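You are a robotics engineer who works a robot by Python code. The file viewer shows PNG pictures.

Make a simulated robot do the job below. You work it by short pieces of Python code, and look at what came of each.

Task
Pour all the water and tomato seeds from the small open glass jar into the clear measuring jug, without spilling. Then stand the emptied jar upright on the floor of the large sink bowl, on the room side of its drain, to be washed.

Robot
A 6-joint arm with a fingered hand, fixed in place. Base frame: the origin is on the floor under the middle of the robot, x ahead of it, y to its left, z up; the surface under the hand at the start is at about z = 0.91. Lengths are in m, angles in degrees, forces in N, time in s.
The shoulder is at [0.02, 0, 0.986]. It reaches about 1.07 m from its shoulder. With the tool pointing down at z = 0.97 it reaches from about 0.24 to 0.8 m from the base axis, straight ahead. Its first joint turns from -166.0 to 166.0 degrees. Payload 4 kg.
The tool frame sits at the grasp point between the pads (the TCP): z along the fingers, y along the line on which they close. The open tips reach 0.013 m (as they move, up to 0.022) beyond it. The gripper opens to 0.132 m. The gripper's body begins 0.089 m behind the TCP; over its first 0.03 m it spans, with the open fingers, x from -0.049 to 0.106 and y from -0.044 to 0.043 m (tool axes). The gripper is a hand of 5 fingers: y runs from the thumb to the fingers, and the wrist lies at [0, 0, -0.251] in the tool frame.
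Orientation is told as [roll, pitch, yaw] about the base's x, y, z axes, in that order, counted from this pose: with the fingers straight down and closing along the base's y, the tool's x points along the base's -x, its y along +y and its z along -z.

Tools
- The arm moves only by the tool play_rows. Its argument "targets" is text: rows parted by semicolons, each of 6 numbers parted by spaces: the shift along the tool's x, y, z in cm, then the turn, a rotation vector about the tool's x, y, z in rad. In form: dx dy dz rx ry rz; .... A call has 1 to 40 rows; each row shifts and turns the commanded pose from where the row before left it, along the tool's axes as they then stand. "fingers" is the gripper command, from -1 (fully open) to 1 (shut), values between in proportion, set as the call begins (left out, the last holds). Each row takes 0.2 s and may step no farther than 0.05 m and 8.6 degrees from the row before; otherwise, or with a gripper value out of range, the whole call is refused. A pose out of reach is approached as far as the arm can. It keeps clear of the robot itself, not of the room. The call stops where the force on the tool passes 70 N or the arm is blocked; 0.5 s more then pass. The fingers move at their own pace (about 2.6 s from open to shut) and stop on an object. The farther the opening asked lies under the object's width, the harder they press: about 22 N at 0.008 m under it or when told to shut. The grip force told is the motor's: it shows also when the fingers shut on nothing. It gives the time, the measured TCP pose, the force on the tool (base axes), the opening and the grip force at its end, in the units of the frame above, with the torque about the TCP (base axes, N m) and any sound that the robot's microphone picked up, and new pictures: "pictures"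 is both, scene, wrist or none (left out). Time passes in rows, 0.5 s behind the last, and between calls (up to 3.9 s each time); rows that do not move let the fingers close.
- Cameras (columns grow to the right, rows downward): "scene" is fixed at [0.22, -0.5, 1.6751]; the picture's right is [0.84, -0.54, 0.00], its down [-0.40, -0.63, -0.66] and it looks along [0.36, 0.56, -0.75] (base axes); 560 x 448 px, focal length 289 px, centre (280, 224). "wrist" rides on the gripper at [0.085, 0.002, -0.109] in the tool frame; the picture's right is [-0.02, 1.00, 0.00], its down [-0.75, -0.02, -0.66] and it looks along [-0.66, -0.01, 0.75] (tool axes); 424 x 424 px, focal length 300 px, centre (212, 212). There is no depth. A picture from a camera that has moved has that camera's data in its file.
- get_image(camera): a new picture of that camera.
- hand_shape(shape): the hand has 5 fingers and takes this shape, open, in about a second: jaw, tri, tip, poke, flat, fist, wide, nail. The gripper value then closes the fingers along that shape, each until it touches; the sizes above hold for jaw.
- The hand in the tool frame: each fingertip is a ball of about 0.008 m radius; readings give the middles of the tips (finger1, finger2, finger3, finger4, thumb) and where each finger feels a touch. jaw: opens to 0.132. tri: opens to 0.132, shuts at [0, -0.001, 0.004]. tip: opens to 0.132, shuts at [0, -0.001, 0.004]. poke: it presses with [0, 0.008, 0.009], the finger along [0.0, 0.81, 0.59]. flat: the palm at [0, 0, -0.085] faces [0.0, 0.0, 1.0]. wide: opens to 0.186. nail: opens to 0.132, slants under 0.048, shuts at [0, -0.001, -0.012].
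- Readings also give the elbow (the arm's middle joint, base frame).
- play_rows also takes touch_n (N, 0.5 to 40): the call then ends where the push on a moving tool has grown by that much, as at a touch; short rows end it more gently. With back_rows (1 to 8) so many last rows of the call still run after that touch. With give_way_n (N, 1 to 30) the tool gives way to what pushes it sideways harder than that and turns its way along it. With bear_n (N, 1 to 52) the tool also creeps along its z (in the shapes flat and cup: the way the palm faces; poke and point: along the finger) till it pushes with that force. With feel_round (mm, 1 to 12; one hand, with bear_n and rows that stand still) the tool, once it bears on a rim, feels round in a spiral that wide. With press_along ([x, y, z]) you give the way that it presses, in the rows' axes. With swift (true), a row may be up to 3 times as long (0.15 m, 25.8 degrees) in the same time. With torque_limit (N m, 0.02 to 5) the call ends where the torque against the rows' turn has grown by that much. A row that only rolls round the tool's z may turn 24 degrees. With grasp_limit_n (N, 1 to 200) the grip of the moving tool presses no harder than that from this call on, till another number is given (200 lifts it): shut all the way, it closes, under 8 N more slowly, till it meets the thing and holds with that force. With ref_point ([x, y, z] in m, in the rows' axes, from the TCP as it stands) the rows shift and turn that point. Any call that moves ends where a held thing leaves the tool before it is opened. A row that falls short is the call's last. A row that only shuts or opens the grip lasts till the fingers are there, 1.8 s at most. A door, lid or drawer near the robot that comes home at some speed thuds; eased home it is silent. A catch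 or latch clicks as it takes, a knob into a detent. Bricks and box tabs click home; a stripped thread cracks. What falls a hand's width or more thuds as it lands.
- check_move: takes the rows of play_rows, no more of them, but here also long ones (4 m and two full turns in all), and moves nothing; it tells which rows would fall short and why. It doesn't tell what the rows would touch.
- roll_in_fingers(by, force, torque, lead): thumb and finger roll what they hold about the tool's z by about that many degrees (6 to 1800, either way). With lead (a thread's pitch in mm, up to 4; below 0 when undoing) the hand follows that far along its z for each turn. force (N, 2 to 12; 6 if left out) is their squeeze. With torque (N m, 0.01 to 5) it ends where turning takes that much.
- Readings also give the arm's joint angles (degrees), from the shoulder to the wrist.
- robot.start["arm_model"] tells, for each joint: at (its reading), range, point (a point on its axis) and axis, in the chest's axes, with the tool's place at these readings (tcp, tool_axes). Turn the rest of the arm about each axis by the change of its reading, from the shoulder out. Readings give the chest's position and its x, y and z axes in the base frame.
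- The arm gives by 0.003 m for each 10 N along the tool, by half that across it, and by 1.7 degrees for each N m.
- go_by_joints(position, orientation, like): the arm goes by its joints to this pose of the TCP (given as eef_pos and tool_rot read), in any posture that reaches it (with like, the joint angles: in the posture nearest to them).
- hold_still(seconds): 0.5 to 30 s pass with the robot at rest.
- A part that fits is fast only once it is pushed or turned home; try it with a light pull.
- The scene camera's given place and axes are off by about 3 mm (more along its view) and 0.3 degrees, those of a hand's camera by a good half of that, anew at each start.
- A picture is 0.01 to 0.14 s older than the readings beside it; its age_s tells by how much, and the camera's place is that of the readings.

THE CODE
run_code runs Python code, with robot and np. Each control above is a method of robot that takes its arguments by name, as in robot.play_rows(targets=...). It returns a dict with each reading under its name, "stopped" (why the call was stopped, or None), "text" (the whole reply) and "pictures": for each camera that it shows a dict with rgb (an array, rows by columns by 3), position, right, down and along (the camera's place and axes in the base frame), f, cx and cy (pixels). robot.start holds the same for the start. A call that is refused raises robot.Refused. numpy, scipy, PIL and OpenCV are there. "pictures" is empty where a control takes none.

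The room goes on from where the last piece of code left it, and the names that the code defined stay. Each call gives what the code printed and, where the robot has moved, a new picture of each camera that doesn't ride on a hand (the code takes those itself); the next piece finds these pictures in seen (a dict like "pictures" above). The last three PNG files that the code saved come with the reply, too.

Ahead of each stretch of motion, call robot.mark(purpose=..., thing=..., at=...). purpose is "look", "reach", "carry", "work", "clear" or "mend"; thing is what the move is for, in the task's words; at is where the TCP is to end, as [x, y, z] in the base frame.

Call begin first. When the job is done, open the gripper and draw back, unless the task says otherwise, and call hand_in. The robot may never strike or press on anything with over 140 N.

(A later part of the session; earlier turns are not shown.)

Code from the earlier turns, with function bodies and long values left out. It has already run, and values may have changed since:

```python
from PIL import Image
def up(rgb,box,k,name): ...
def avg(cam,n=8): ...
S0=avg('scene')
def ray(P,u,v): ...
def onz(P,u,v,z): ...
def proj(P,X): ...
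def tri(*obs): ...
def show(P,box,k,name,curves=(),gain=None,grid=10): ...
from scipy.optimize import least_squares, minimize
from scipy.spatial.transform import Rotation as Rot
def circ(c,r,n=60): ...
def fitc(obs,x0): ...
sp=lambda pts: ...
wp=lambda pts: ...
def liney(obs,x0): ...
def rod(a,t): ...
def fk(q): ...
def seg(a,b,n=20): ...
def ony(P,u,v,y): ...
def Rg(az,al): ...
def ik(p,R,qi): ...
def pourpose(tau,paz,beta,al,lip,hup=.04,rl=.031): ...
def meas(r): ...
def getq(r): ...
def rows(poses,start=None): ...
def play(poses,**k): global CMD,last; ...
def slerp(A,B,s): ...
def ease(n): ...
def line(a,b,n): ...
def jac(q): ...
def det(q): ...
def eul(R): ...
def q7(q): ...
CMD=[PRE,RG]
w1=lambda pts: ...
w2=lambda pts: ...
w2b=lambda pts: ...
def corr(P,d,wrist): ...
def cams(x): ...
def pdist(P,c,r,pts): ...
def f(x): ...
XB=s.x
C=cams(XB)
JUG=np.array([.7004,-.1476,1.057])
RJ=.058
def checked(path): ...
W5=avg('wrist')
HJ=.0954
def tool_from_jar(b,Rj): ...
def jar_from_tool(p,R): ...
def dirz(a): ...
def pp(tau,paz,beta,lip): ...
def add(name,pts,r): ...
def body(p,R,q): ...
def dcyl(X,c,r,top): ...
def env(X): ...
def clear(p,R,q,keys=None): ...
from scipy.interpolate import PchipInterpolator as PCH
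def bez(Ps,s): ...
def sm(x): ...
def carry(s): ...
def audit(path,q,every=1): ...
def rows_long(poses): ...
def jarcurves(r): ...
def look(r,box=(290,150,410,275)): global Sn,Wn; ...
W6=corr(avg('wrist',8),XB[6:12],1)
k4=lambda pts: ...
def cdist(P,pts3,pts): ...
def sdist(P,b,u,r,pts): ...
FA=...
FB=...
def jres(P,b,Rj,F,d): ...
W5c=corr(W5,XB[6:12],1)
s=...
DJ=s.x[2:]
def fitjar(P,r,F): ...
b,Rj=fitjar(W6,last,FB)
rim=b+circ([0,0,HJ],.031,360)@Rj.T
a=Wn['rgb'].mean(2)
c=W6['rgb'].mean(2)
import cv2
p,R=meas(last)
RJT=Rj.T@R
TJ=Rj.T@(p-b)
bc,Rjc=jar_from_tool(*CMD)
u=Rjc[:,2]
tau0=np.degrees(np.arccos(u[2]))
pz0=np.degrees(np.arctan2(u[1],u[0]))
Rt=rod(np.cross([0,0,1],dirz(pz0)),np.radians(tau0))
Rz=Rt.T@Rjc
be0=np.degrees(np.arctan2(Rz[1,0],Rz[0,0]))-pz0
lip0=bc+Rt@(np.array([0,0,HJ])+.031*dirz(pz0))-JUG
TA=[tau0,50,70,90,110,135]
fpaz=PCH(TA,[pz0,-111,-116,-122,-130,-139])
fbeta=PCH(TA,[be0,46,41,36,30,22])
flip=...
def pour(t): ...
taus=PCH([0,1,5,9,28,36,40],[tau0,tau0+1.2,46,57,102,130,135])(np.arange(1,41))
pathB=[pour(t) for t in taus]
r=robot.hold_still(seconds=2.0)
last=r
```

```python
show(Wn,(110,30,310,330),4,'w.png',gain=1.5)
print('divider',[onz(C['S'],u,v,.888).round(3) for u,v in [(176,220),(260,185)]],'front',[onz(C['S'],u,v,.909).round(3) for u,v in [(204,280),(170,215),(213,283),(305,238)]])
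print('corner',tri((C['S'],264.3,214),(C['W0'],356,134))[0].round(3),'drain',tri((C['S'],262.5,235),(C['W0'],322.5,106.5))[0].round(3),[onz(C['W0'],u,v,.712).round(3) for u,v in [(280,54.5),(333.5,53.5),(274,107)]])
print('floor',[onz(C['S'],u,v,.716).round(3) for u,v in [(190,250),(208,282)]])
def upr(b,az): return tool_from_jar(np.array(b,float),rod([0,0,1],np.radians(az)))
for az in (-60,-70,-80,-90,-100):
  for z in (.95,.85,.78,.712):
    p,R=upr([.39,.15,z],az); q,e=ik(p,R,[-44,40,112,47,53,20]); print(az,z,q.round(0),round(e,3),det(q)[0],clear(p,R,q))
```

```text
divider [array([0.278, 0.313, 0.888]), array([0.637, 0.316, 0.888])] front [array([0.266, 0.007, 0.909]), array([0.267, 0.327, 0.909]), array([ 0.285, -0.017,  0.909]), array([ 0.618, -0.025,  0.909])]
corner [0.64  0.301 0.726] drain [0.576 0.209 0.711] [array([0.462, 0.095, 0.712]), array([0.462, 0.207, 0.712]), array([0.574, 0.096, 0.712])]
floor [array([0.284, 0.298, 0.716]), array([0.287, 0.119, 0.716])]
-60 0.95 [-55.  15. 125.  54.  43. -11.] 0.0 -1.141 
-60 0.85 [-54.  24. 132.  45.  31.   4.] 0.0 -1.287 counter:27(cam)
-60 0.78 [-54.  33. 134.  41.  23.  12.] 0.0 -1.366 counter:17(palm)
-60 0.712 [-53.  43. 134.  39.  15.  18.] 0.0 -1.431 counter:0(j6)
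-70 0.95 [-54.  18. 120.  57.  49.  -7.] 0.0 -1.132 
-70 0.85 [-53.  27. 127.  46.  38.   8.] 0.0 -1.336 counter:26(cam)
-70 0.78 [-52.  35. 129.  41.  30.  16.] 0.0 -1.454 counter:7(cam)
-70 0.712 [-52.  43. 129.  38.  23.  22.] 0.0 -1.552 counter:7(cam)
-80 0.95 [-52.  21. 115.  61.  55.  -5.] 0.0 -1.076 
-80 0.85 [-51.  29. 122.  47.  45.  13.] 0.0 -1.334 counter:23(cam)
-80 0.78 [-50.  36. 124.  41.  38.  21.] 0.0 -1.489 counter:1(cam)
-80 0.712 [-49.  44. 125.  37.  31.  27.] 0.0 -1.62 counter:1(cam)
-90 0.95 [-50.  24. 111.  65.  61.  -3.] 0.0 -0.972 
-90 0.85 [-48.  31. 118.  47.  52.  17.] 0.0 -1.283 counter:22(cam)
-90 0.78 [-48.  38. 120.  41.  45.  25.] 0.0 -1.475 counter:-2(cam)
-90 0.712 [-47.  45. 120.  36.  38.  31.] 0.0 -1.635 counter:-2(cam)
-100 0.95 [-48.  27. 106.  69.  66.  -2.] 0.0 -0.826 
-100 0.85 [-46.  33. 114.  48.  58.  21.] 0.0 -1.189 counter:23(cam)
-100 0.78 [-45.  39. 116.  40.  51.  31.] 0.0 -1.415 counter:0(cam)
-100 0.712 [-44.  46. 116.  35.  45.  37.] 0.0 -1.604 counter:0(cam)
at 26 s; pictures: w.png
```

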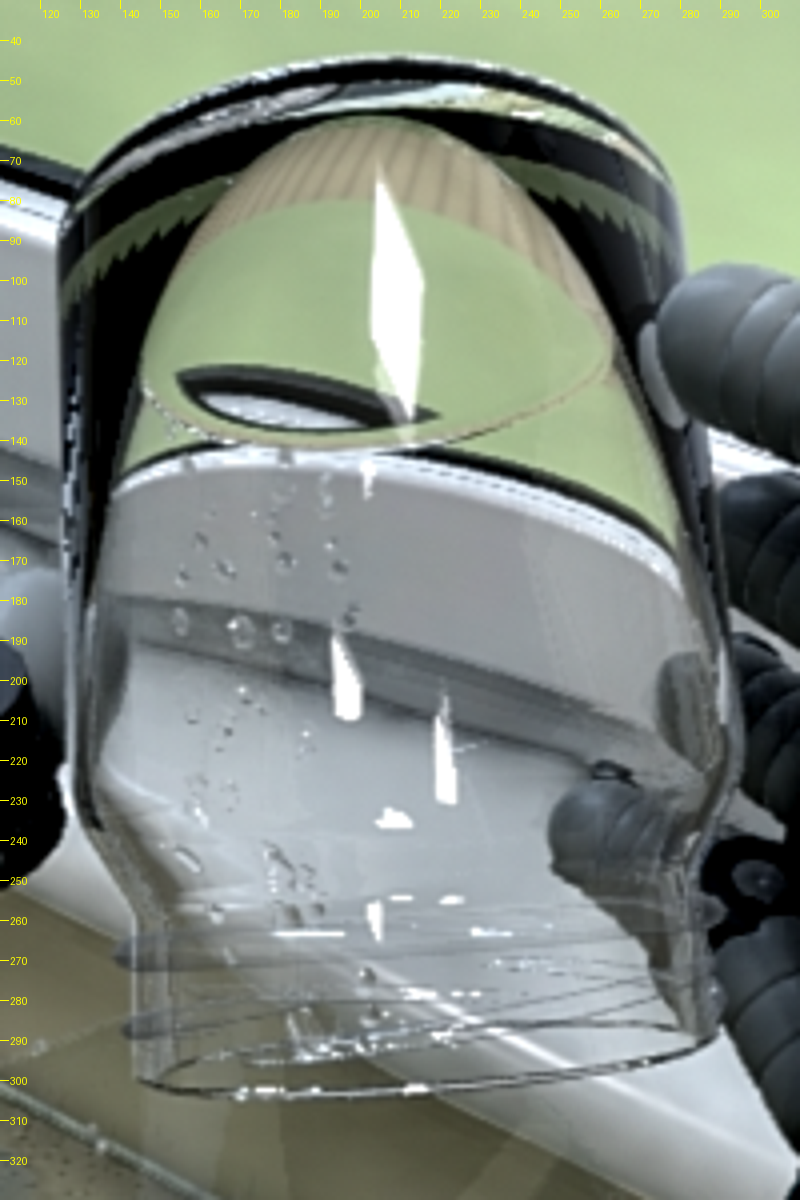

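```python
BS=np.array([.395,.12,.735]); AZ=-75
lipS=BS+[0,0,HJ]+.031*dirz(-115)
K=[0,2,8,13,18,23,27,31,36,38]
kt=PCH(K,[135,131,98,63,30,6,0,0,0,0])
kp=PCH(K,[-139,-138,-126,-118,-115,-115,-115,-115,-115,-115]); kb=PCH(K,[22,23,34,44,48,44,40,40,40,40])
kl=PCH(K,[JUG+flip(135),JUG+flip(135)+[0,.001,.002],JUG+[.002,.015,.052],JUG+[-.035,.04,.075],[.565,-.035,1.12],[.445,.05,1.08],[lipS[0]+.008,lipS[1]-.003,1.01],[lipS[0],lipS[1],.92],lipS+[0,0,.008],lipS])
pathC=[pp(float(kt(i)),float(kp(i)),float(kb(i)),kl(i)) for i in range(1,39)]
q=audit(pathC,getq(last),1)
print(robot.check_move(targets=rows(pathC))['text'])
```

```text
0 [ 0.715 -0.134  1.154] [ 36.  36. 104. -75. -26.  27.] 0.0 -1.613 jug:17(box)
1 [ 0.717 -0.132  1.155] [ 36.  35. 104. -73. -24.  29.] 0.0 -1.659 jug:21(box)
2 [ 0.719 -0.129  1.155] [ 35.  34. 103. -70. -21.  30.] 0.0 -1.724 jug:26(box)
3 [ 0.721 -0.124  1.155] [ 35.  32. 101. -66. -17.  32.] 0.0 -1.805 jug:34(box)
4 [ 0.723 -0.119  1.154] [ 34.  30.  99. -63. -11.  32.] 0.0 -1.883 jug:42(box)
5 [ 0.724 -0.113  1.153] [ 33.  29.  97. -59.  -5.  32.] 0.0 -1.942 jug:47(jar)
6 [ 0.725 -0.107  1.15 ] [ 31.  28.  95. -55.   1.  30.] 0.0 -1.972 jug:48(jar)
7 [ 0.724 -0.101  1.148] [ 30.  26.  93. -52.   6.  28.] 0.0 -1.975 jug:49(jar)
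8 [ 0.722 -0.094  1.147] [ 28.  25.  92. -48.  11.  26.] 0.0 -1.951 jug:48(thumb)
9 [ 0.717 -0.086  1.148] [ 26.  23.  91. -44.  17.  22.] 0.0 -1.901 jug:47(thumb)
10 [ 0.71  -0.077  1.148] [ 23.  21.  91. -39.  22.  17.] 0.0 -1.835 jug:48(thumb)
11 [ 0.7   -0.068  1.146] [ 20.  19.  91. -33.  26.  12.] 0.0 -1.765 jug:45(jar)
12 [ 0.69  -0.059  1.142] [ 16.  18.  92. -26.  30.   6.] 0.0 -1.702 jug:41(jar)
13 [ 0.675 -0.048  1.135] [ 12.  16.  94. -18.  33.   1.] 0.0 -1.644 jug:38(jar)
14 [ 0.656 -0.034  1.126] [ 7. 14. 97. -9. 34. -5.] 0.0 -1.584 jug:44(jar)
15 [ 0.633 -0.019  1.117] [  2.  12. 100.   0.  35. -11.] 0.0 -1.521 jug:59(jar)
16 [ 0.609 -0.003  1.108] [ -5.  10. 103.  10.  36. -15.] 0.0 -1.46 
17 [0.585 0.012 1.099] [-11.   9. 106.  19.  37. -18.] 0.0 -1.406 
18 [0.56  0.026 1.089] [-17.   9. 108.  28.  38. -20.] 0.0 -1.355 
19 [0.533 0.042 1.078] [-24.  10. 110.  37.  39. -21.] 0.0 -1.308 
20 [0.506 0.058 1.065] [-30.  11. 112.  45.  41. -21.] 0.0 -1.266 
21 [0.481 0.072 1.053] [-35.  12. 114.  50.  42. -20.] 0.0 -1.231 
22 [0.46  0.085 1.04 ] [-39.  14. 116.  53.  44. -17.] 0.0 -1.206 
23 [0.442 0.096 1.025] [-43.  15. 118.  55.  45. -14.] 0.0 -1.19 
24 [0.424 0.107 1.007] [-45.  17. 119.  55.  46. -10.] 0.0 -1.183 
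25 [0.411 0.115 0.986] [-47.  19. 121.  54.  46.  -5.] 0.0 -1.189 
26 [0.403 0.12  0.966] [-48.  21. 123.  52.  45.  -1.] 0.0 -1.213 
27 [0.4   0.121 0.945] [-48.  22. 125.  50.  43.   3.] 0.0 -1.248 
28 [0.397 0.122 0.921] [-48.  25. 126.  47.  41.   6.] 0.0 -1.288 counter:53(thumb)
29 [0.396 0.122 0.897] [-48.  27. 128.  45.  38.  10.] 0.0 -1.327 counter:44(cam)
30 [0.395 0.123 0.876] [-48.  29. 129.  43.  36.  12.] 0.0 -1.363 counter:35(cam)
31 [0.395 0.123 0.857] [-48.  31. 129.  42.  33.  15.] 0.0 -1.396 counter:33(cam)
32 [0.395 0.123 0.837] [-48.  34. 130.  41.  31.  17.] 0.0 -1.428 counter:33(cam)
33 [0.395 0.123 0.818] [-48.  36. 130.  40.  29.  19.] 0.0 -1.456 counter:33(cam)
34 [0.395 0.123 0.804] [-48.  38. 130.  39.  28.  20.] 0.0 -1.478 counter:33(cam)
35 [0.395 0.123 0.795] [-48.  39. 130.  39.  27.  21.] 0.0 -1.491 counter:33(cam)
36 [0.395 0.123 0.789] [-48.  40. 130.  39.  26.  21.] 0.0 -1.499 counter:33(cam)
37 [0.395 0.123 0.787] [-48.  40. 130.  39.  26.  21.] 0.0 -1.503 counter:33(cam)
every row is in reach
fingertips at the last pose, as now bent (base frame): [[0.423, 0.155, 0.763], [0.433, 0.14, 0.778], [0.436, 0.122, 0.793], [0.429, 0.101, 0.807], [0.353, 0.11, 0.782]]
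at 26 s; pictures: scene
```

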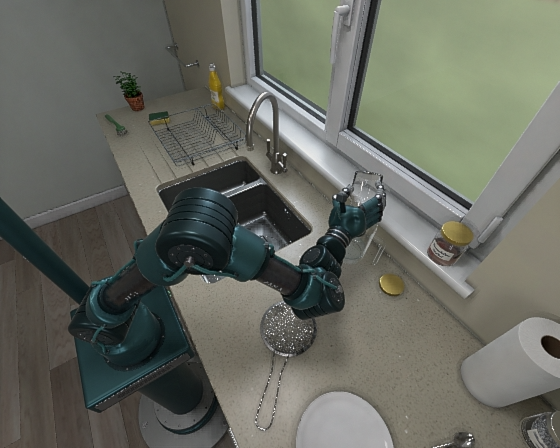

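```python
p,R=upr([.395,.12,.708],AZ); q,e=ik(p,R,q); print(clear(p,R,q))
X,rr,N=body(p,R,q); d=env(X)['counter']-rr; print({n:round(float(d[N==n].min()),3) for n in set(N)})
pathC=[(p+[0,0,.004*sm((i-28)/9)],R) for i,(p,R) in enumerate(pathC)]
robot.mark(purpose='carry',thing='emptied jar',at=upr([.395,.12,.713],AZ)[0].round(3).tolist())
r=play(checked(pathC))
look(r,(160,150,300,290))
show(Sn,(295,180,405,285),8,'s3.png',gain=1.5,curves=[circ(JUG,RJ,30)])
```

```text
counter:12(j6)
{np.str_('thumb'): 0.043, np.str_('j6'): 0.012, np.str_('finger'): 0.09, np.str_('palm'): 0.045, np.str_('cam'): 0.033, np.str_('box'): 0.089, np.str_('fore'): 0.057, np.str_('j5'): 0.058, np.str_('wrist'): 0.036, np.str_('jar'): 0.086}
every row is in reach
clock: 34.1
eef_pos: [0.3953, 0.1229, 0.79]
tool_rot: [4.2, -39.9, -77.6]
force: [0.4, 1.2, -0.5]
torque: [-0.01, 0.01, 0.01]
opening: 0.0605
gripper_force: 22.2
shape: jaw
fingertips: [[0.0352, 0.0332, 0.0054], [0.0115, 0.0408, 0.0041], [-0.0117, 0.0402, 0.0046], [-0.0351, 0.0274, 0.0053], [-0.0003, -0.0431, 0.0034]]
touch: [[0.0323, 0.0294, 0.0073], [0.0115, 0.0347, 0.005], [-0.0097, 0.0348, 0.0038], [-0.0316, 0.0233, 0.0041], [0.0004, -0.0361, 0.0031]]
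joint angles: [-47.7, 39.8, 0.0, 130.1, 38.9, 26.1, 21.2]
elbow: [0.2391, 0.2369, 1.3082]
joints allow a turn about the tool's z of: [150.0, -190.0]
chest position: [-0.0001, 0.0003, 0.9852]
chest axes: [[1.0, 0.0, 0.0], [0.0, 1.0, 0.0], [0.0, 0.0, 1.0]]
err mm [ 0.2  0.2 -0.6] deg [-0.11 -0.15  0.12]
noise 1.4036656038871405
noise 1.082214769236371
at 34 s; pictures: scene, w.png, s2.png, s3.png
```

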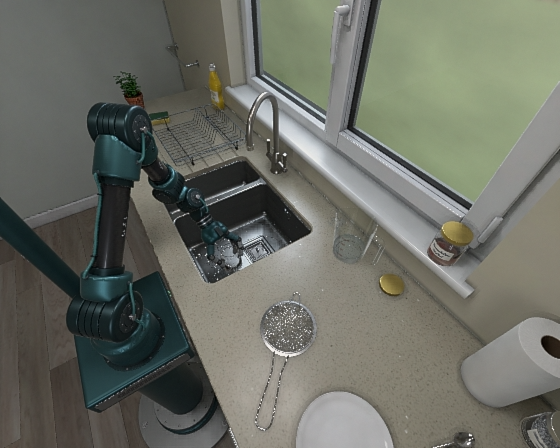

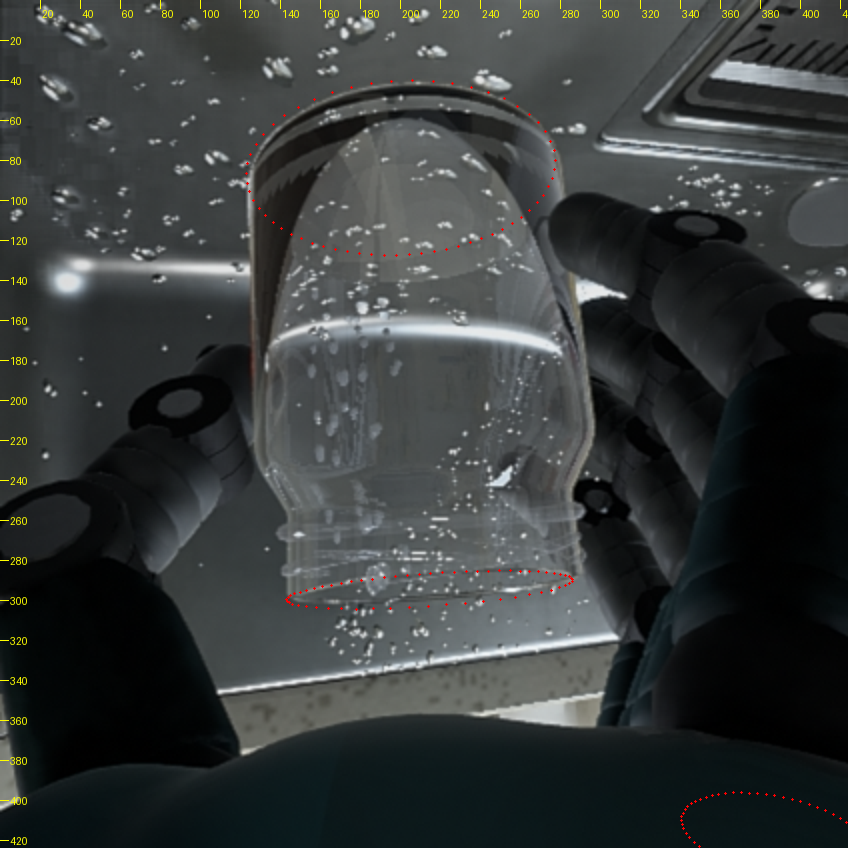

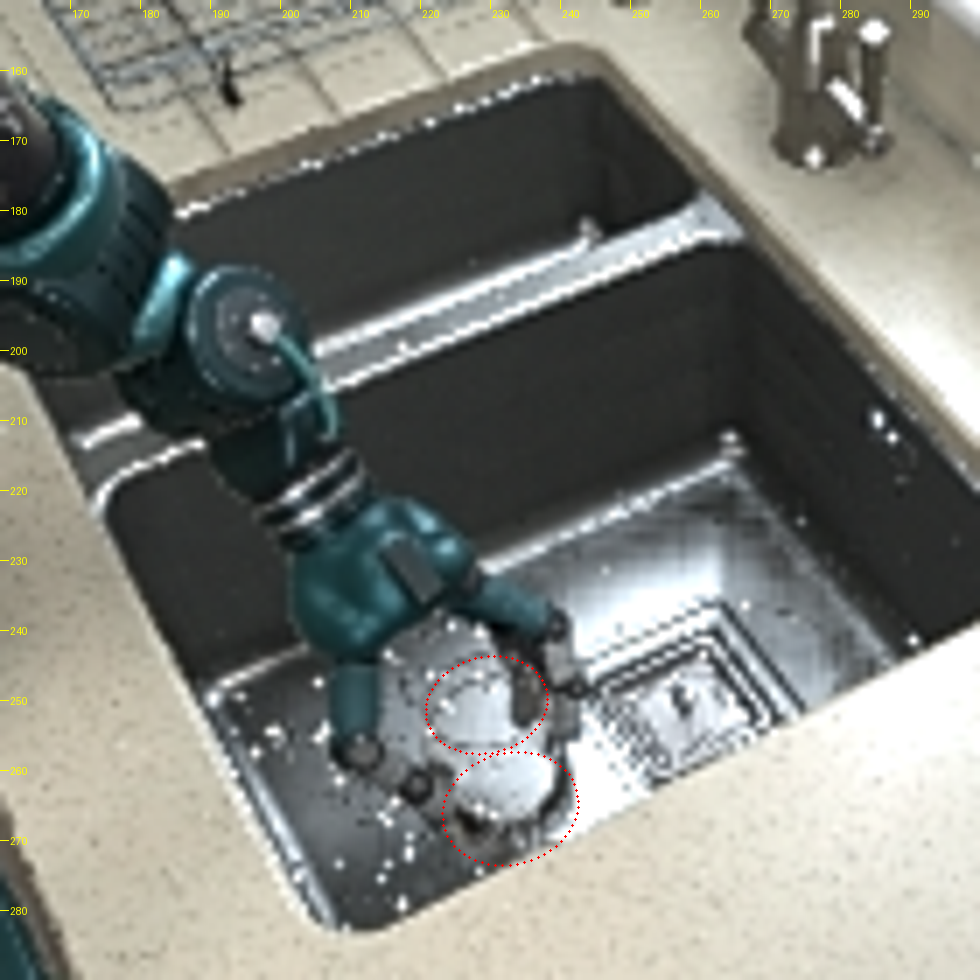

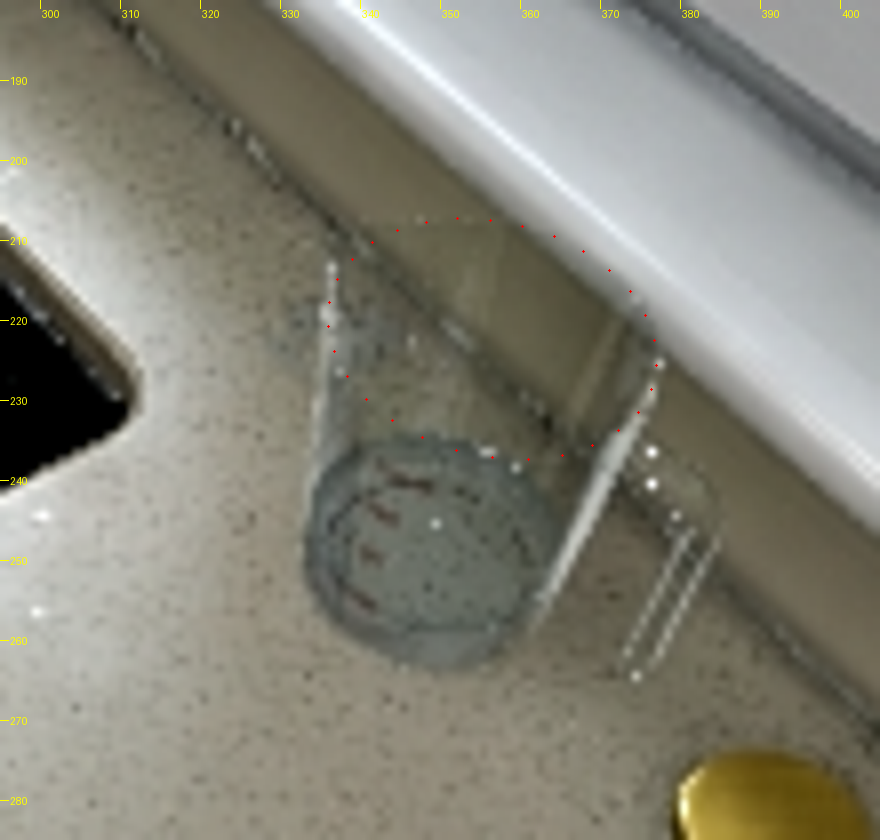

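```python
S7=corr(avg('scene',10),XB[:6],0)
box=(300,185,400,280)
def crop(P): return P['rgb'][box[1]:box[3],box[0]:box[2]]
a=crop(S0); c=crop(S7); k=np.median(a/np.maximum(c,1),axis=(0,1)); print(k)
dif=128+(c*k-a)*6
im=np.concatenate([(a-a.mean())*2+128,(c*k-a.mean())*2+128,dif],1)
Image.fromarray(np.clip(im,0,255).astype(np.uint8)).resize((im.shape[1]*5,im.shape[0]*5),Image.BICUBIC).save('d.png')
print('patch',[onz(S7,u,v,.909).round(3) for u,v in [(336,221),(329,221),(344,222),(336,216),(336,227)]])
show(S7,(320,215,380,275),14,'s3.png',gain=2.5,curves=[circ([JUG[0],JUG[1],.935],.046,30)])
```

```text
noise 1.0821370029685793
[0.96714494 0.966733   0.96650242]
patch [array([ 0.757, -0.022,  0.909]), array([ 0.736, -0.008,  0.909]), array([ 0.778, -0.041,  0.909]), array([ 0.773, -0.003,  0.909]), array([ 0.739, -0.044,  0.909])]
at 34 s; pictures: d.png, s3.png
```

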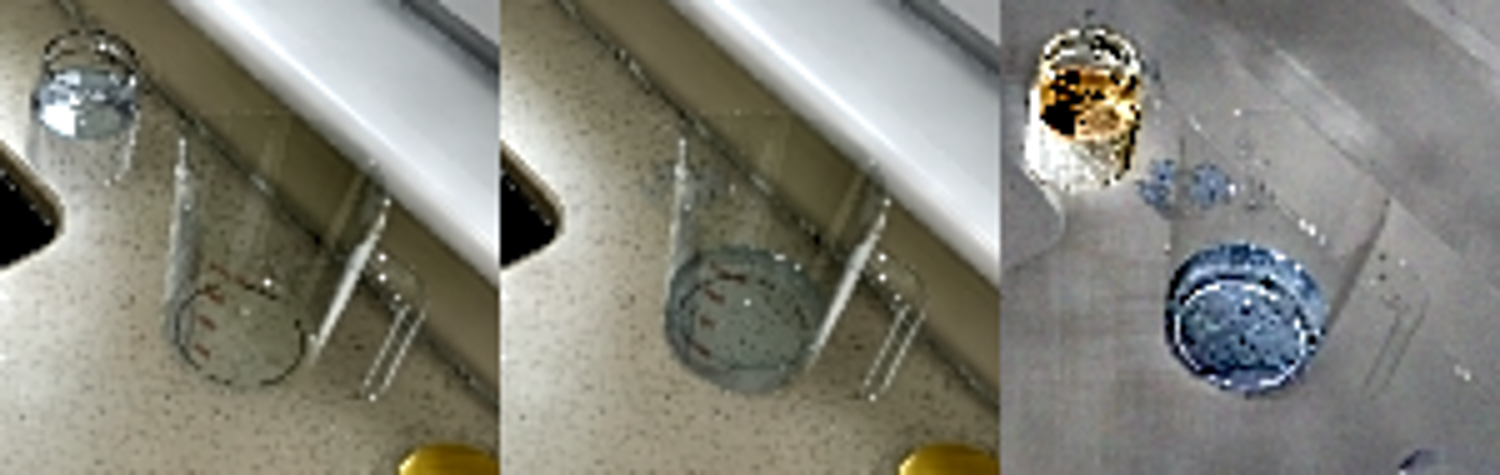

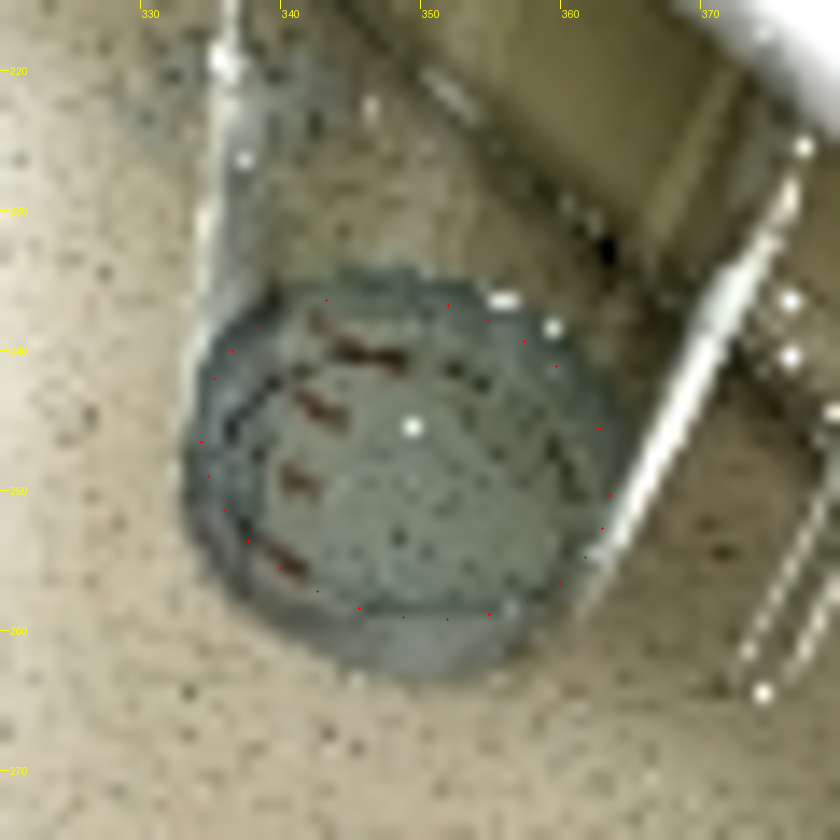

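```python
W8=corr(avg('wrist',8),XB[6:12],1)
show(W8,(110,30,310,330),4,'w.png',gain=2.5)
print('drain corner',tri((W8,297,73),(C['W0'],280,54.5)))
print('water',fitc([(S7,[(320+x/14,215+y/14) for x,y in [(200,420),(280,295),(400,270),(560,335),(620,450),(560,575),(440,610)]])],[.70,-.148,.94,.047]))
def fw(x): return pdist(S7,[JUG[0],JUG[1],x[0]],x[1],np.array([(320+a/14,215+b/14) for a,b in [(200,420),(280,295),(400,270),(560,335),(620,450),(560,575),(440,610)]]))
s=least_squares(fw,[.94,.047],x_scale=.001); print(s.x,s.fun.round(1),'ml',np.pi*((s.x[1]+.043)/2)**2*(s.x[0]-.912)*1e6,'jar ml',np.pi*.0346**2*(.9639-.915)*1e6)
```

```text
noise 1.9381355145130357
drain corner (array([0.46429872, 0.09733115, 0.70480527]), [array([-1.5, -0.2]), array([0.1, 0.5])])
water (array([ 0.2197, -0.499 ,  1.6735,  0.    ]), np.float64(0.0))
[0.94206956 0.047449  ] [-0.  -0.1  0.2  0.2 -0.3 -0.1  0.2] ml 193.20770199189135 jar ml 183.91236509128888
at 34 s; pictures: w.png
```

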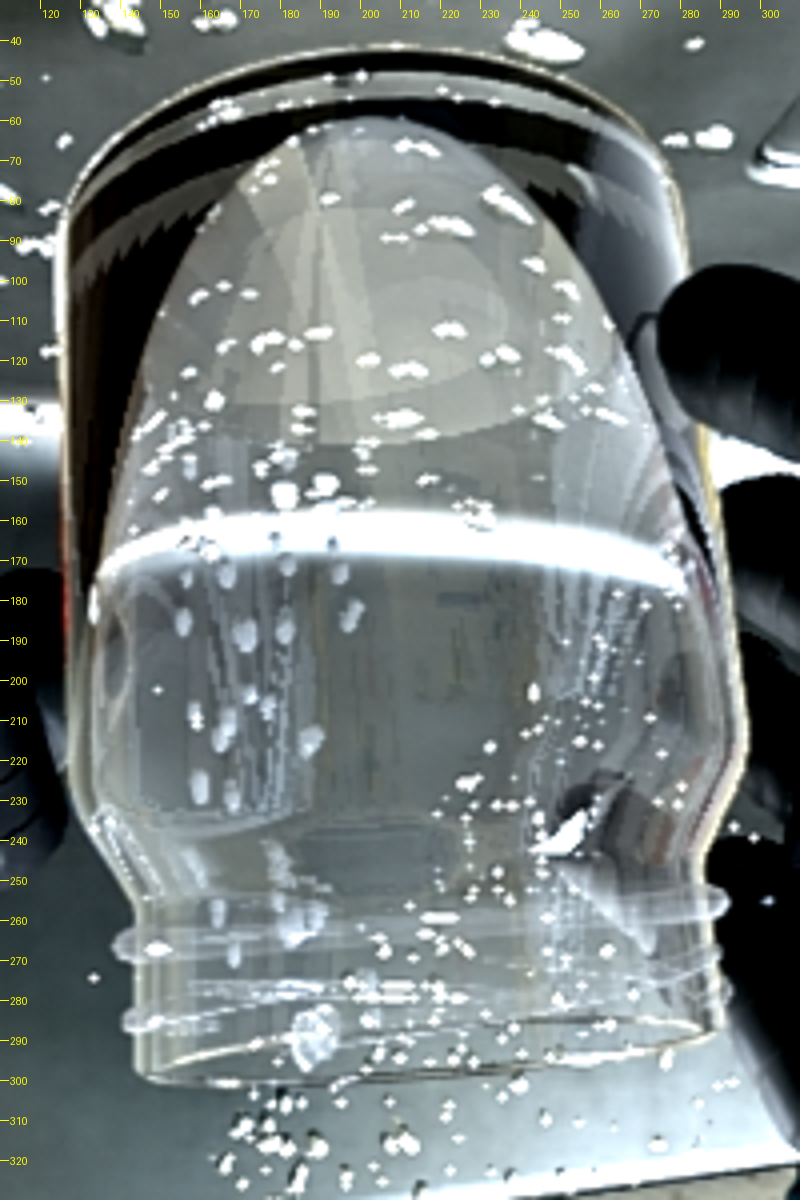

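```python
FC=dict(rim=k4([(136,1072),(170,1083),(300,1086),(450,1077),(600,1060),(715,1030)]),inn=k4([(165,1070),(230,1050),(480,1024),(660,1018)]),
        base=k4([(70,195),(130,122),(250,66),(400,45),(530,62),(620,108),(680,185)]),side=k4([(55,280),(60,500),(67,740),(690,250),(724,520),(748,730)]))
b,Rj=fitjar(W8,last,FC); print(b,Rj[:,2])
p,R=meas(last); RJT=Rj.T@R; TJ=Rj.T@(p-b)
bc,Rjc=jar_from_tool(*CMD)
pathD=[]
for i in range(1,11):
    s=sm(i/5); pu,Ru=upr([bc[0]+(.397-bc[0])*s,bc[1]+(.116-bc[1])*s,bc[2]-.004*i],AZ)
    pathD.append(tool_from_jar(jar_from_tool(pu,Ru)[0],slerp(Rjc,rod([0,0,1],np.radians(AZ)),s)))
q=audit(pathD,getq(last),2)
robot.mark(purpose='carry',thing='emptied jar',at=upr([.397,.116,.709],AZ)[0].round(3).tolist())
r=play(checked(pathD),touch_n=2.5)
print(r['stopped'],jar_from_tool(*meas(r))[0])
look(r,(160,150,300,290))
```

```text
shift mm [-1.7  1.  -0.8] turn [-0.1 -1.3] [-0.   0.2 -0.2  0.   0.5  0.6  0.4 -0.1 -0.3 -0.8 -0.6 -0.  -0.2  0.
  0.4 -0.4  0.1  0.8  0.6  0.   0.3  0.5  0.1]
[0.39606624 0.12100899 0.73761557] [-0.00696713  0.02481859  0.99966769]
0 [0.395 0.122 0.787] [-47.  40. 130.  39.  26.  21.] 0.0 -1.501 counter:34(cam)
2 [0.396 0.119 0.779] [-47.  41. 131.  38.  24.  22.] 0.0 -1.504 counter:34(j6)
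4 [0.397 0.117 0.771] [-46.  42. 131.  37.  23.  22.] 0.0 -1.508 counter:30(j6)
6 [0.397 0.117 0.763] [-46.  43. 131.  37.  22.  23.] 0.0 -1.519 counter:23(j6)
8 [0.397 0.117 0.755] [-46.  44. 131.  37.  21.  23.] 0.0 -1.529 counter:18(j6)
9 [0.397 0.117 0.751] [-46.  44. 131.  36.  21.  24.] 0.0 -1.534 counter:15(j6)
every row is in reach
clock: 36.7
eef_pos: [0.3971, 0.1177, 0.7565]
tool_rot: [4.1, -38.3, -77.6]
force: [0.2, -0.1, -0.9]
torque: [-0.03, -0.04, 0.01]
opening: 0.0606
gripper_force: 21.3
shape: jaw
fingertips: [[0.0352, 0.0332, 0.0054], [0.0115, 0.0408, 0.0041], [-0.0117, 0.0402, 0.0046], [-0.0351, 0.0274, 0.0053], [-0.0003, -0.0431, 0.0034]]
touch: [[0.0317, 0.029, 0.0074], [0.0105, 0.0354, 0.0048], [-0.0097, 0.0355, 0.0042], [-0.0305, 0.0231, 0.0043], [0.0013, -0.0362, 0.0029]]
joint angles: [-45.9, 43.3, 0.0, 130.6, 36.5, 21.4, 23.1]
elbow: [0.2538, 0.2433, 1.2885]
joints allow a turn about the tool's z of: [140.0, -190.0]
chest position: [-0.0001, 0.0003, 0.9852]
chest axes: [[1.0, 0.0, 0.0], [0.0, 1.0, 0.0], [0.0, 0.0, 1.0]]
stopped in row 10: the force on the tool changed by as much as was asked; the commanded pose now lies on the row's line, as far along as the tool got
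err mm [0.5 1.1 5.8] deg [0.12 0.02 0.06]
stopped in row 10: the force on the tool changed by as much as was asked; the commanded pose now lies on the row's line, as far along as the tool got [0.39748135 0.11722242 0.70407941]
noise 3.983860606416336
noise 1.083478818740039
at 37 s; pictures: scene, w.png, s2.png
```

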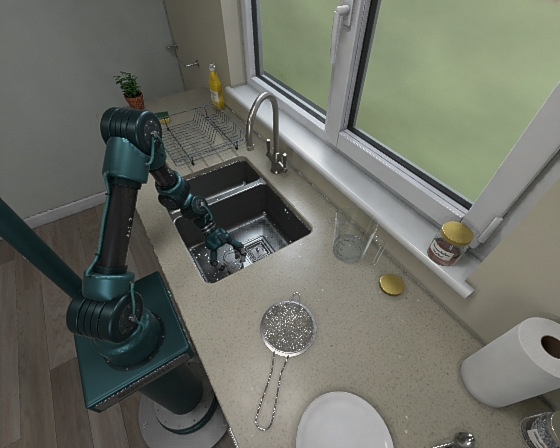

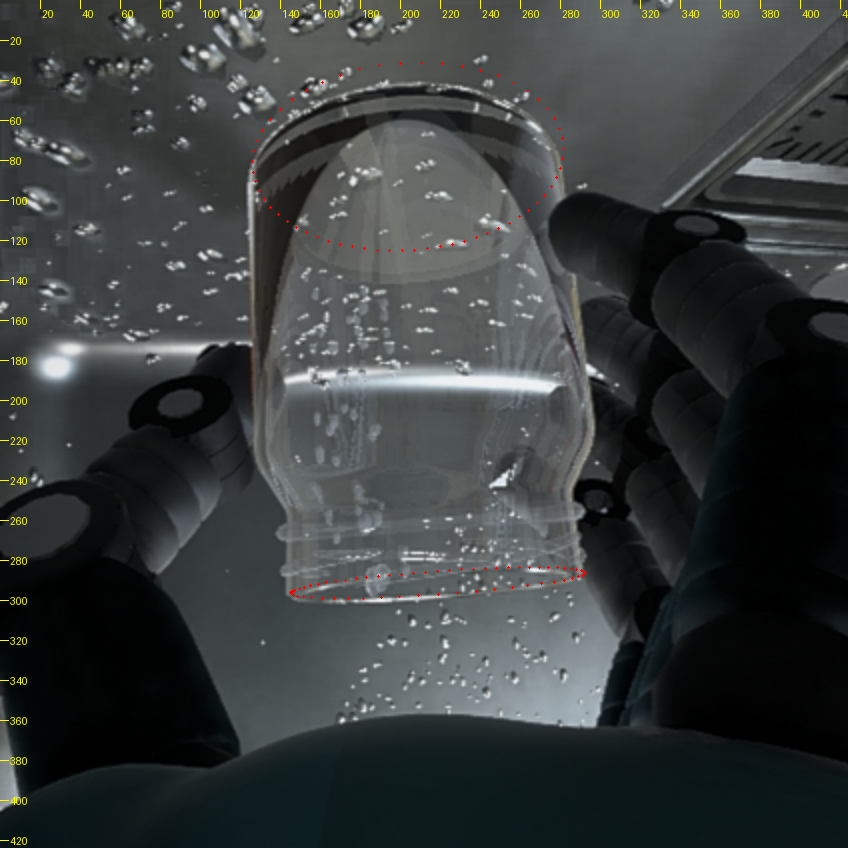

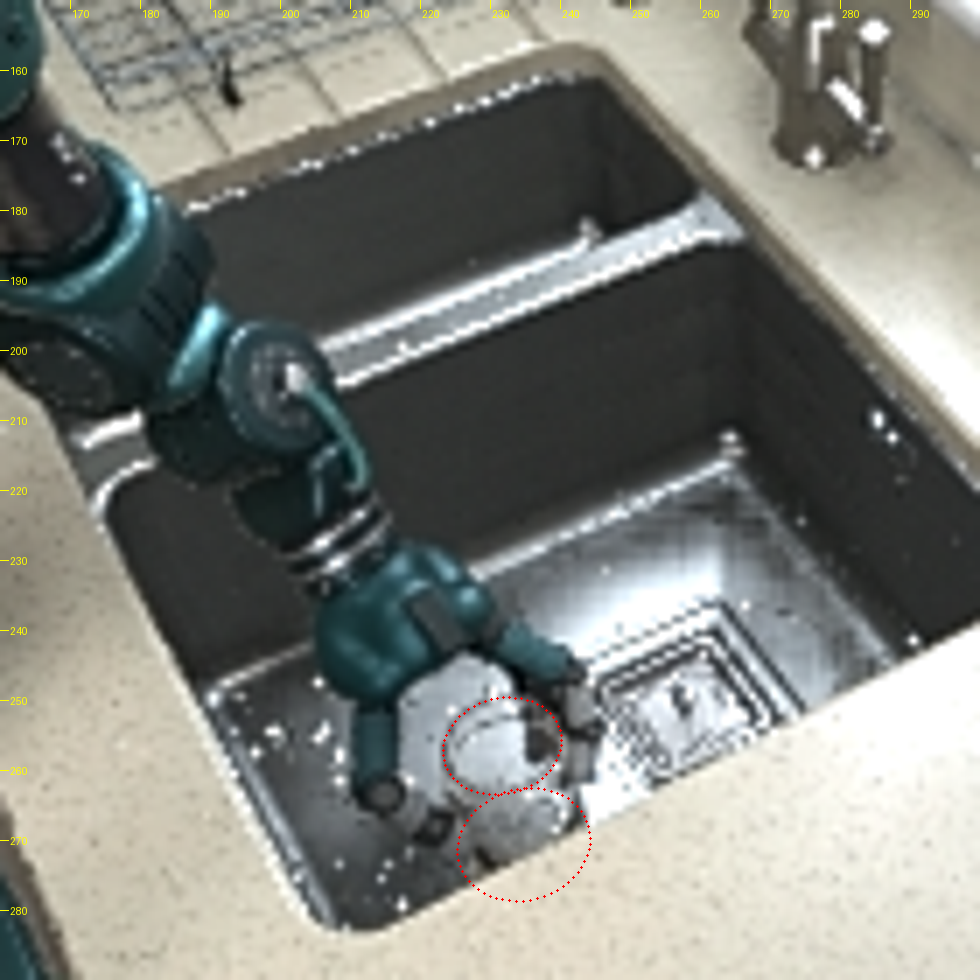

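```python
r=robot.hold_still(seconds=0.6); last=r; print(r['mean force'],r['eef_pos'],r['touch'] if 'touch' in r else '')
CMD=list(meas(r))
p0,R0c=CMD
# retreat: up and a little back, then out over the bowl
ends=[p0,p0+[0,.004,.12],np.array([.41,.12,.98]),np.array([.44,.09,1.08])]
Rend=Rg(-45,35)
pathE=[(bez(ends,s),slerp(R0c,Rend,sm((s-.4)/.6))) for s in ease(16)]
q=getq(r)
for i,(p,R) in enumerate(pathE):
    q,e=ik(p,R,q); X,rr,N=body(p,R,q); m=N!='jar'; print(i,p.round(3),q.round(0),round(e,3),det(q)[0],{k:int(1000*(d-rr[m]).min()) for k,d in env(X[m]).items() if k in('counter','tap')})
print(robot.check_move(targets=rows(pathE))['text'])
```

```text
[-0.01, -0.1, -1.04] [0.3971, 0.1178, 0.7566] [[0.0325, 0.0286, 0.0059], [0.0104, 0.0352, 0.0047], [-0.0095, 0.0345, 0.0042], [-0.0308, 0.0231, 0.0046], [0.0016, -0.0363, 0.0029]]
0 [0.397 0.118 0.76 ] [-46.  43. 131.  37.  22.  23.] 0.0 -1.526 {'tap': 223, 'counter': 21}
1 [0.397 0.118 0.77 ] [-46.  42. 131.  37.  23.  22.] 0.0 -1.514 {'tap': 221, 'counter': 29}
2 [0.397 0.119 0.787] [-46.  39. 131.  37.  25.  21.] 0.0 -1.494 {'tap': 217, 'counter': 38}
3 [0.398 0.119 0.808] [-46.  37. 130.  38.  27.  19.] 0.0 -1.467 {'tap': 215, 'counter': 37}
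4 [0.399 0.119 0.834] [-46.  33. 130.  40.  30.  16.] 0.0 -1.434 {'tap': 215, 'counter': 37}
5 [0.401 0.119 0.863] [-47.  30. 129.  41.  33.  13.] 0.0 -1.394 {'tap': 216, 'counter': 37}
6 [0.404 0.118 0.894] [-46.  27. 127.  44.  37.   9.] 0.0 -1.349 {'tap': 218, 'counter': 48}
7 [0.407 0.117 0.926] [-47.  23. 126.  46.  39.   3.] 0.0 -1.297 {'tap': 214, 'counter': 64}
8 [0.412 0.114 0.957] [-46.  19. 126.  48.  39.  -5.] 0.0 -1.243 {'tap': 215, 'counter': 87}
9 [0.417 0.11  0.986] [-46.  15. 126.  48.  39. -14.] 0.0 -1.191 {'tap': 213, 'counter': 110}
10 [0.422 0.106 1.013] [-45.  11. 126.  48.  38. -23.] 0.0 -1.143 {'tap': 211, 'counter': 122}
11 [0.428 0.101 1.036] [-44.   8. 124.  48.  38. -31.] 0.0 -1.106 {'tap': 211, 'counter': 136}
12 [0.433 0.097 1.055] [-43.   6. 123.  48.  39. -36.] 0.0 -1.08 {'tap': 213, 'counter': 149}
13 [0.437 0.093 1.069] [-42.   5. 122.  48.  40. -40.] 0.0 -1.063 {'tap': 214, 'counter': 159}
14 [0.439 0.091 1.077] [-41.   4. 121.  49.  41. -42.] 0.0 -1.055 {'tap': 215, 'counter': 166}
15 [0.44 0.09 1.08] [-41.   4. 120.  49.  41. -42.] 0.0 -1.052 {'tap': 215, 'counter': 168}
every row is in reach
fingertips at the last pose, as now bent (base frame): [[0.445, 0.132, 1.057], [0.464, 0.124, 1.07], [0.477, 0.109, 1.084], [0.481, 0.087, 1.097], [0.41, 0.058, 1.078]]
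at 37 s; pictures: scene
```

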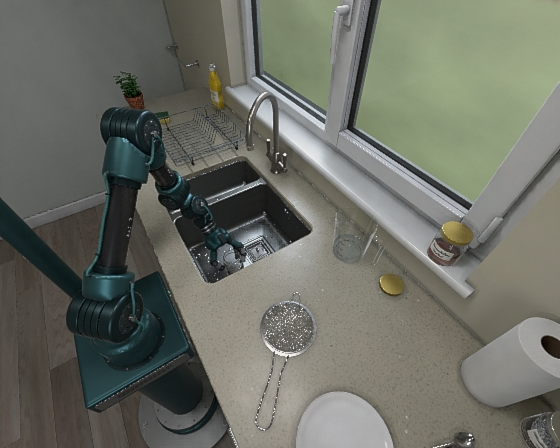

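```python
robot.mark(purpose='clear',thing='emptied jar',at=pathE[-1][0].round(3).tolist())
r=play([tuple(CMD)]*4,fingers=-.6)
look(r,(160,150,300,290))
```

```text
clock: 39.6
eef_pos: [0.397, 0.1178, 0.7565]
tool_rot: [4.1, -38.2, -77.6]
force: [0.0, 0.2, 0.5]
mean force: [0.0, -0.01, 0.05]
torque: [-0.02, 0.02, -0.01]
opening: 0.1068
gripper_force: 0.1
shape: jaw
fingertips: [[0.0348, 0.0599, 0.0063], [0.0116, 0.0616, 0.0063], [-0.0125, 0.0607, 0.0055], [-0.0344, 0.0603, 0.0051], [-0.0006, -0.0637, 0.0023]]
joint angles: [-45.9, 43.3, 0.0, 130.6, 36.5, 21.4, 23.1]
elbow: [0.2538, 0.2433, 1.2885]
joints allow a turn about the tool's z of: [140.0, -190.0]
chest position: [-0.0001, 0.0003, 0.9852]
chest axes: [[1.0, 0.0, 0.0], [0.0, 1.0, 0.0], [0.0, 0.0, 1.0]]
err mm [-0.1  0.  -0.1] deg [0.1  0.02 0.  ]
noise 4.334907836315255
noise 1.0814835959919373
at 40 s; pictures: scene, w.png, s2.png
```

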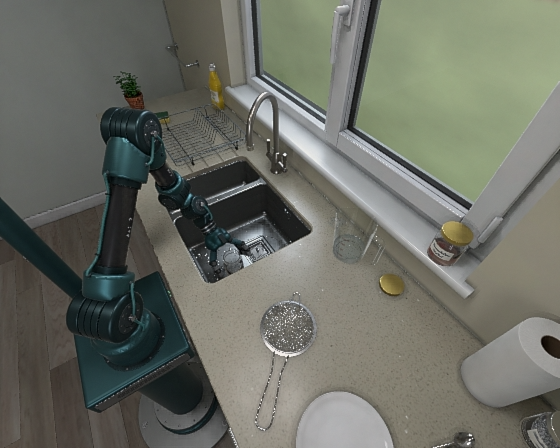

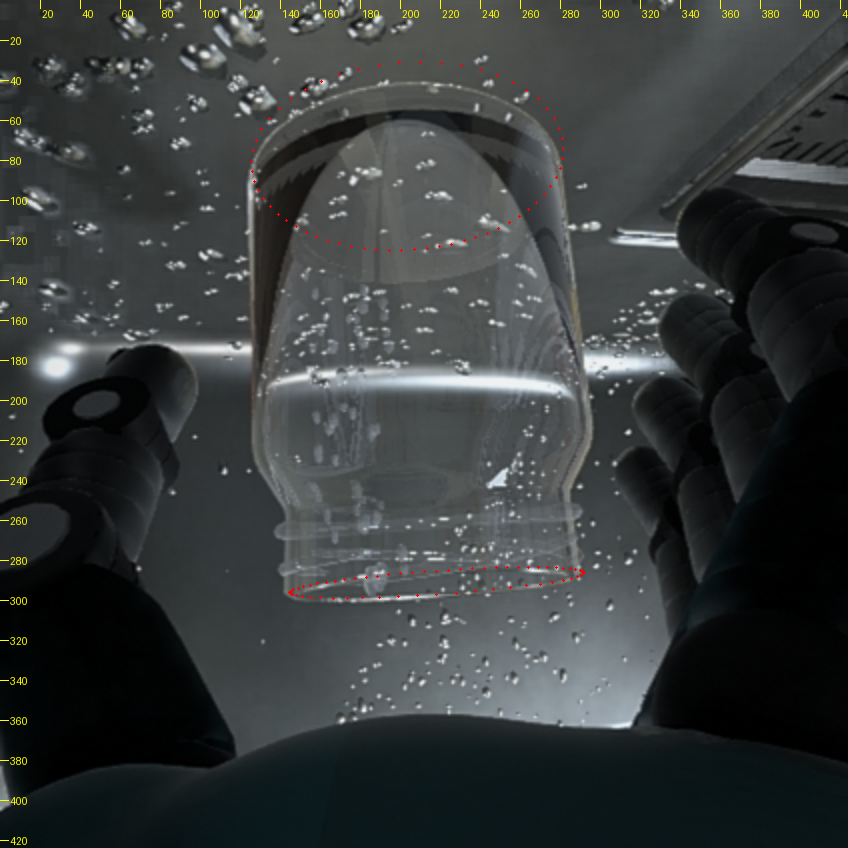

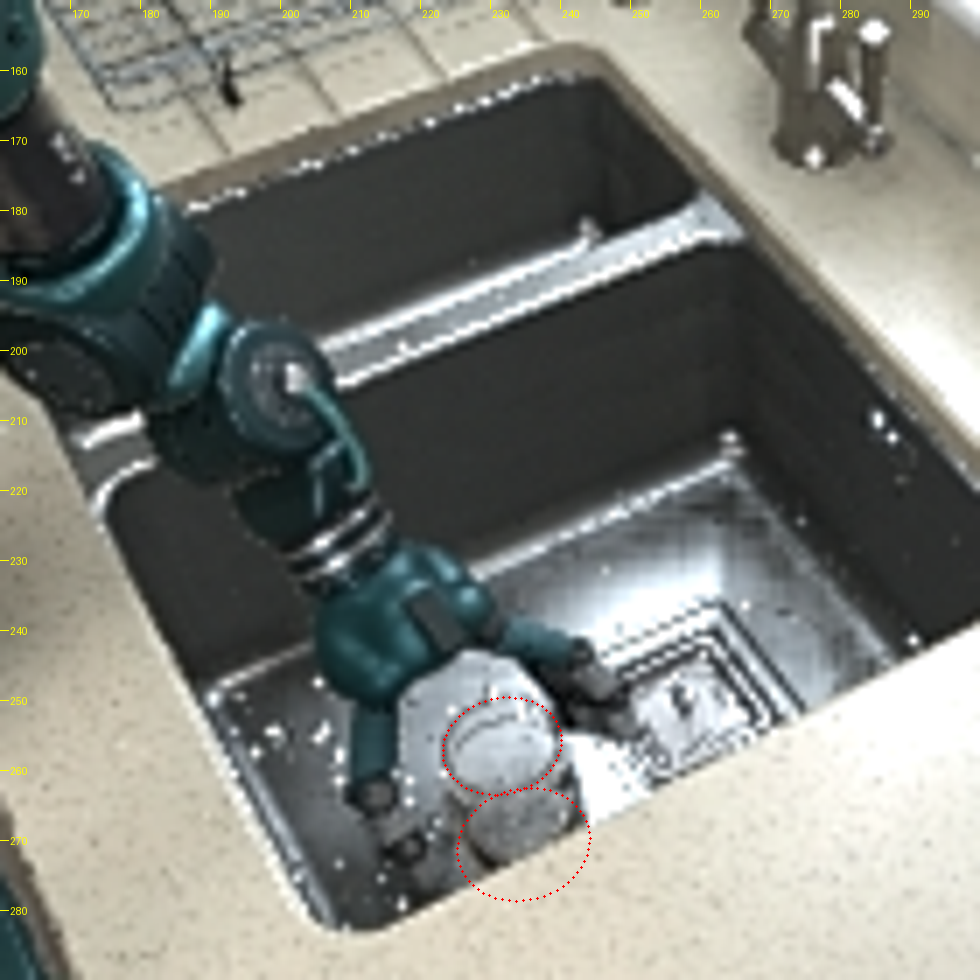

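```python
robot.mark(purpose='clear',thing='emptied jar',at=pathE[-1][0].round(3).tolist())
r=play(checked(pathE),fingers=-1)
Sn=corr(avg('scene',8),XB[:6],0); Wn=corr(avg('wrist',8),XB[6:12],1)
show(Sn,(185,185,400,300),5,'s2.png',gain=1.5,curves=[circ([.3975,.117,.80],.031,24)])
show(Wn,(0,0,424,424),2,'w.png',grid=20)
print(proj(Wn,[[.757,-.022,.909],JUG]))
a=S0['rgb']; c=Sn['rgb']; Image.fromarray(np.clip(128+(c*np.median(a/np.maximum(c,1))-a)*3,0,255).astype(np.uint8)).resize((1120,896)).save('d.png')
```

```text
every row is in reach
clock: 43.1
eef_pos: [0.441, 0.0896, 1.0814]
tool_rot: [0.2, -34.9, -45.1]
force: [-0.1, 0.2, 1.1]
torque: [0.0, -0.04, -0.02]
opening: 0.1319
gripper_force: 0.1
shape: jaw
fingertips: [[0.035, 0.0733, 0.0055], [0.0121, 0.074, 0.0057], [-0.0118, 0.074, 0.0055], [-0.0353, 0.0736, 0.0061], [0.0005, -0.0757, 0.0027]]
joint angles: [-40.9, 4.0, 0.0, 119.8, 49.3, 41.2, -42.4]
elbow: [0.0721, 0.047, 1.4347]
joints allow a turn about the tool's z of: [210.0, -130.0]
chest position: [-0.0001, 0.0003, 0.9852]
chest axes: [[1.0, 0.0, 0.0], [0.0, 1.0, 0.0], [0.0, 0.0, 1.0]]
err mm [ 1.  -0.4  1.4] deg [ 0.19 -0.05  0.01]
noise 1.083924503093734
noise 1.4563855239910395
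[[306.99180495 145.47769195]
 [226.33965132 244.86226427]]
at 43 s; pictures: scene, s2.png, w.png, d.png
```

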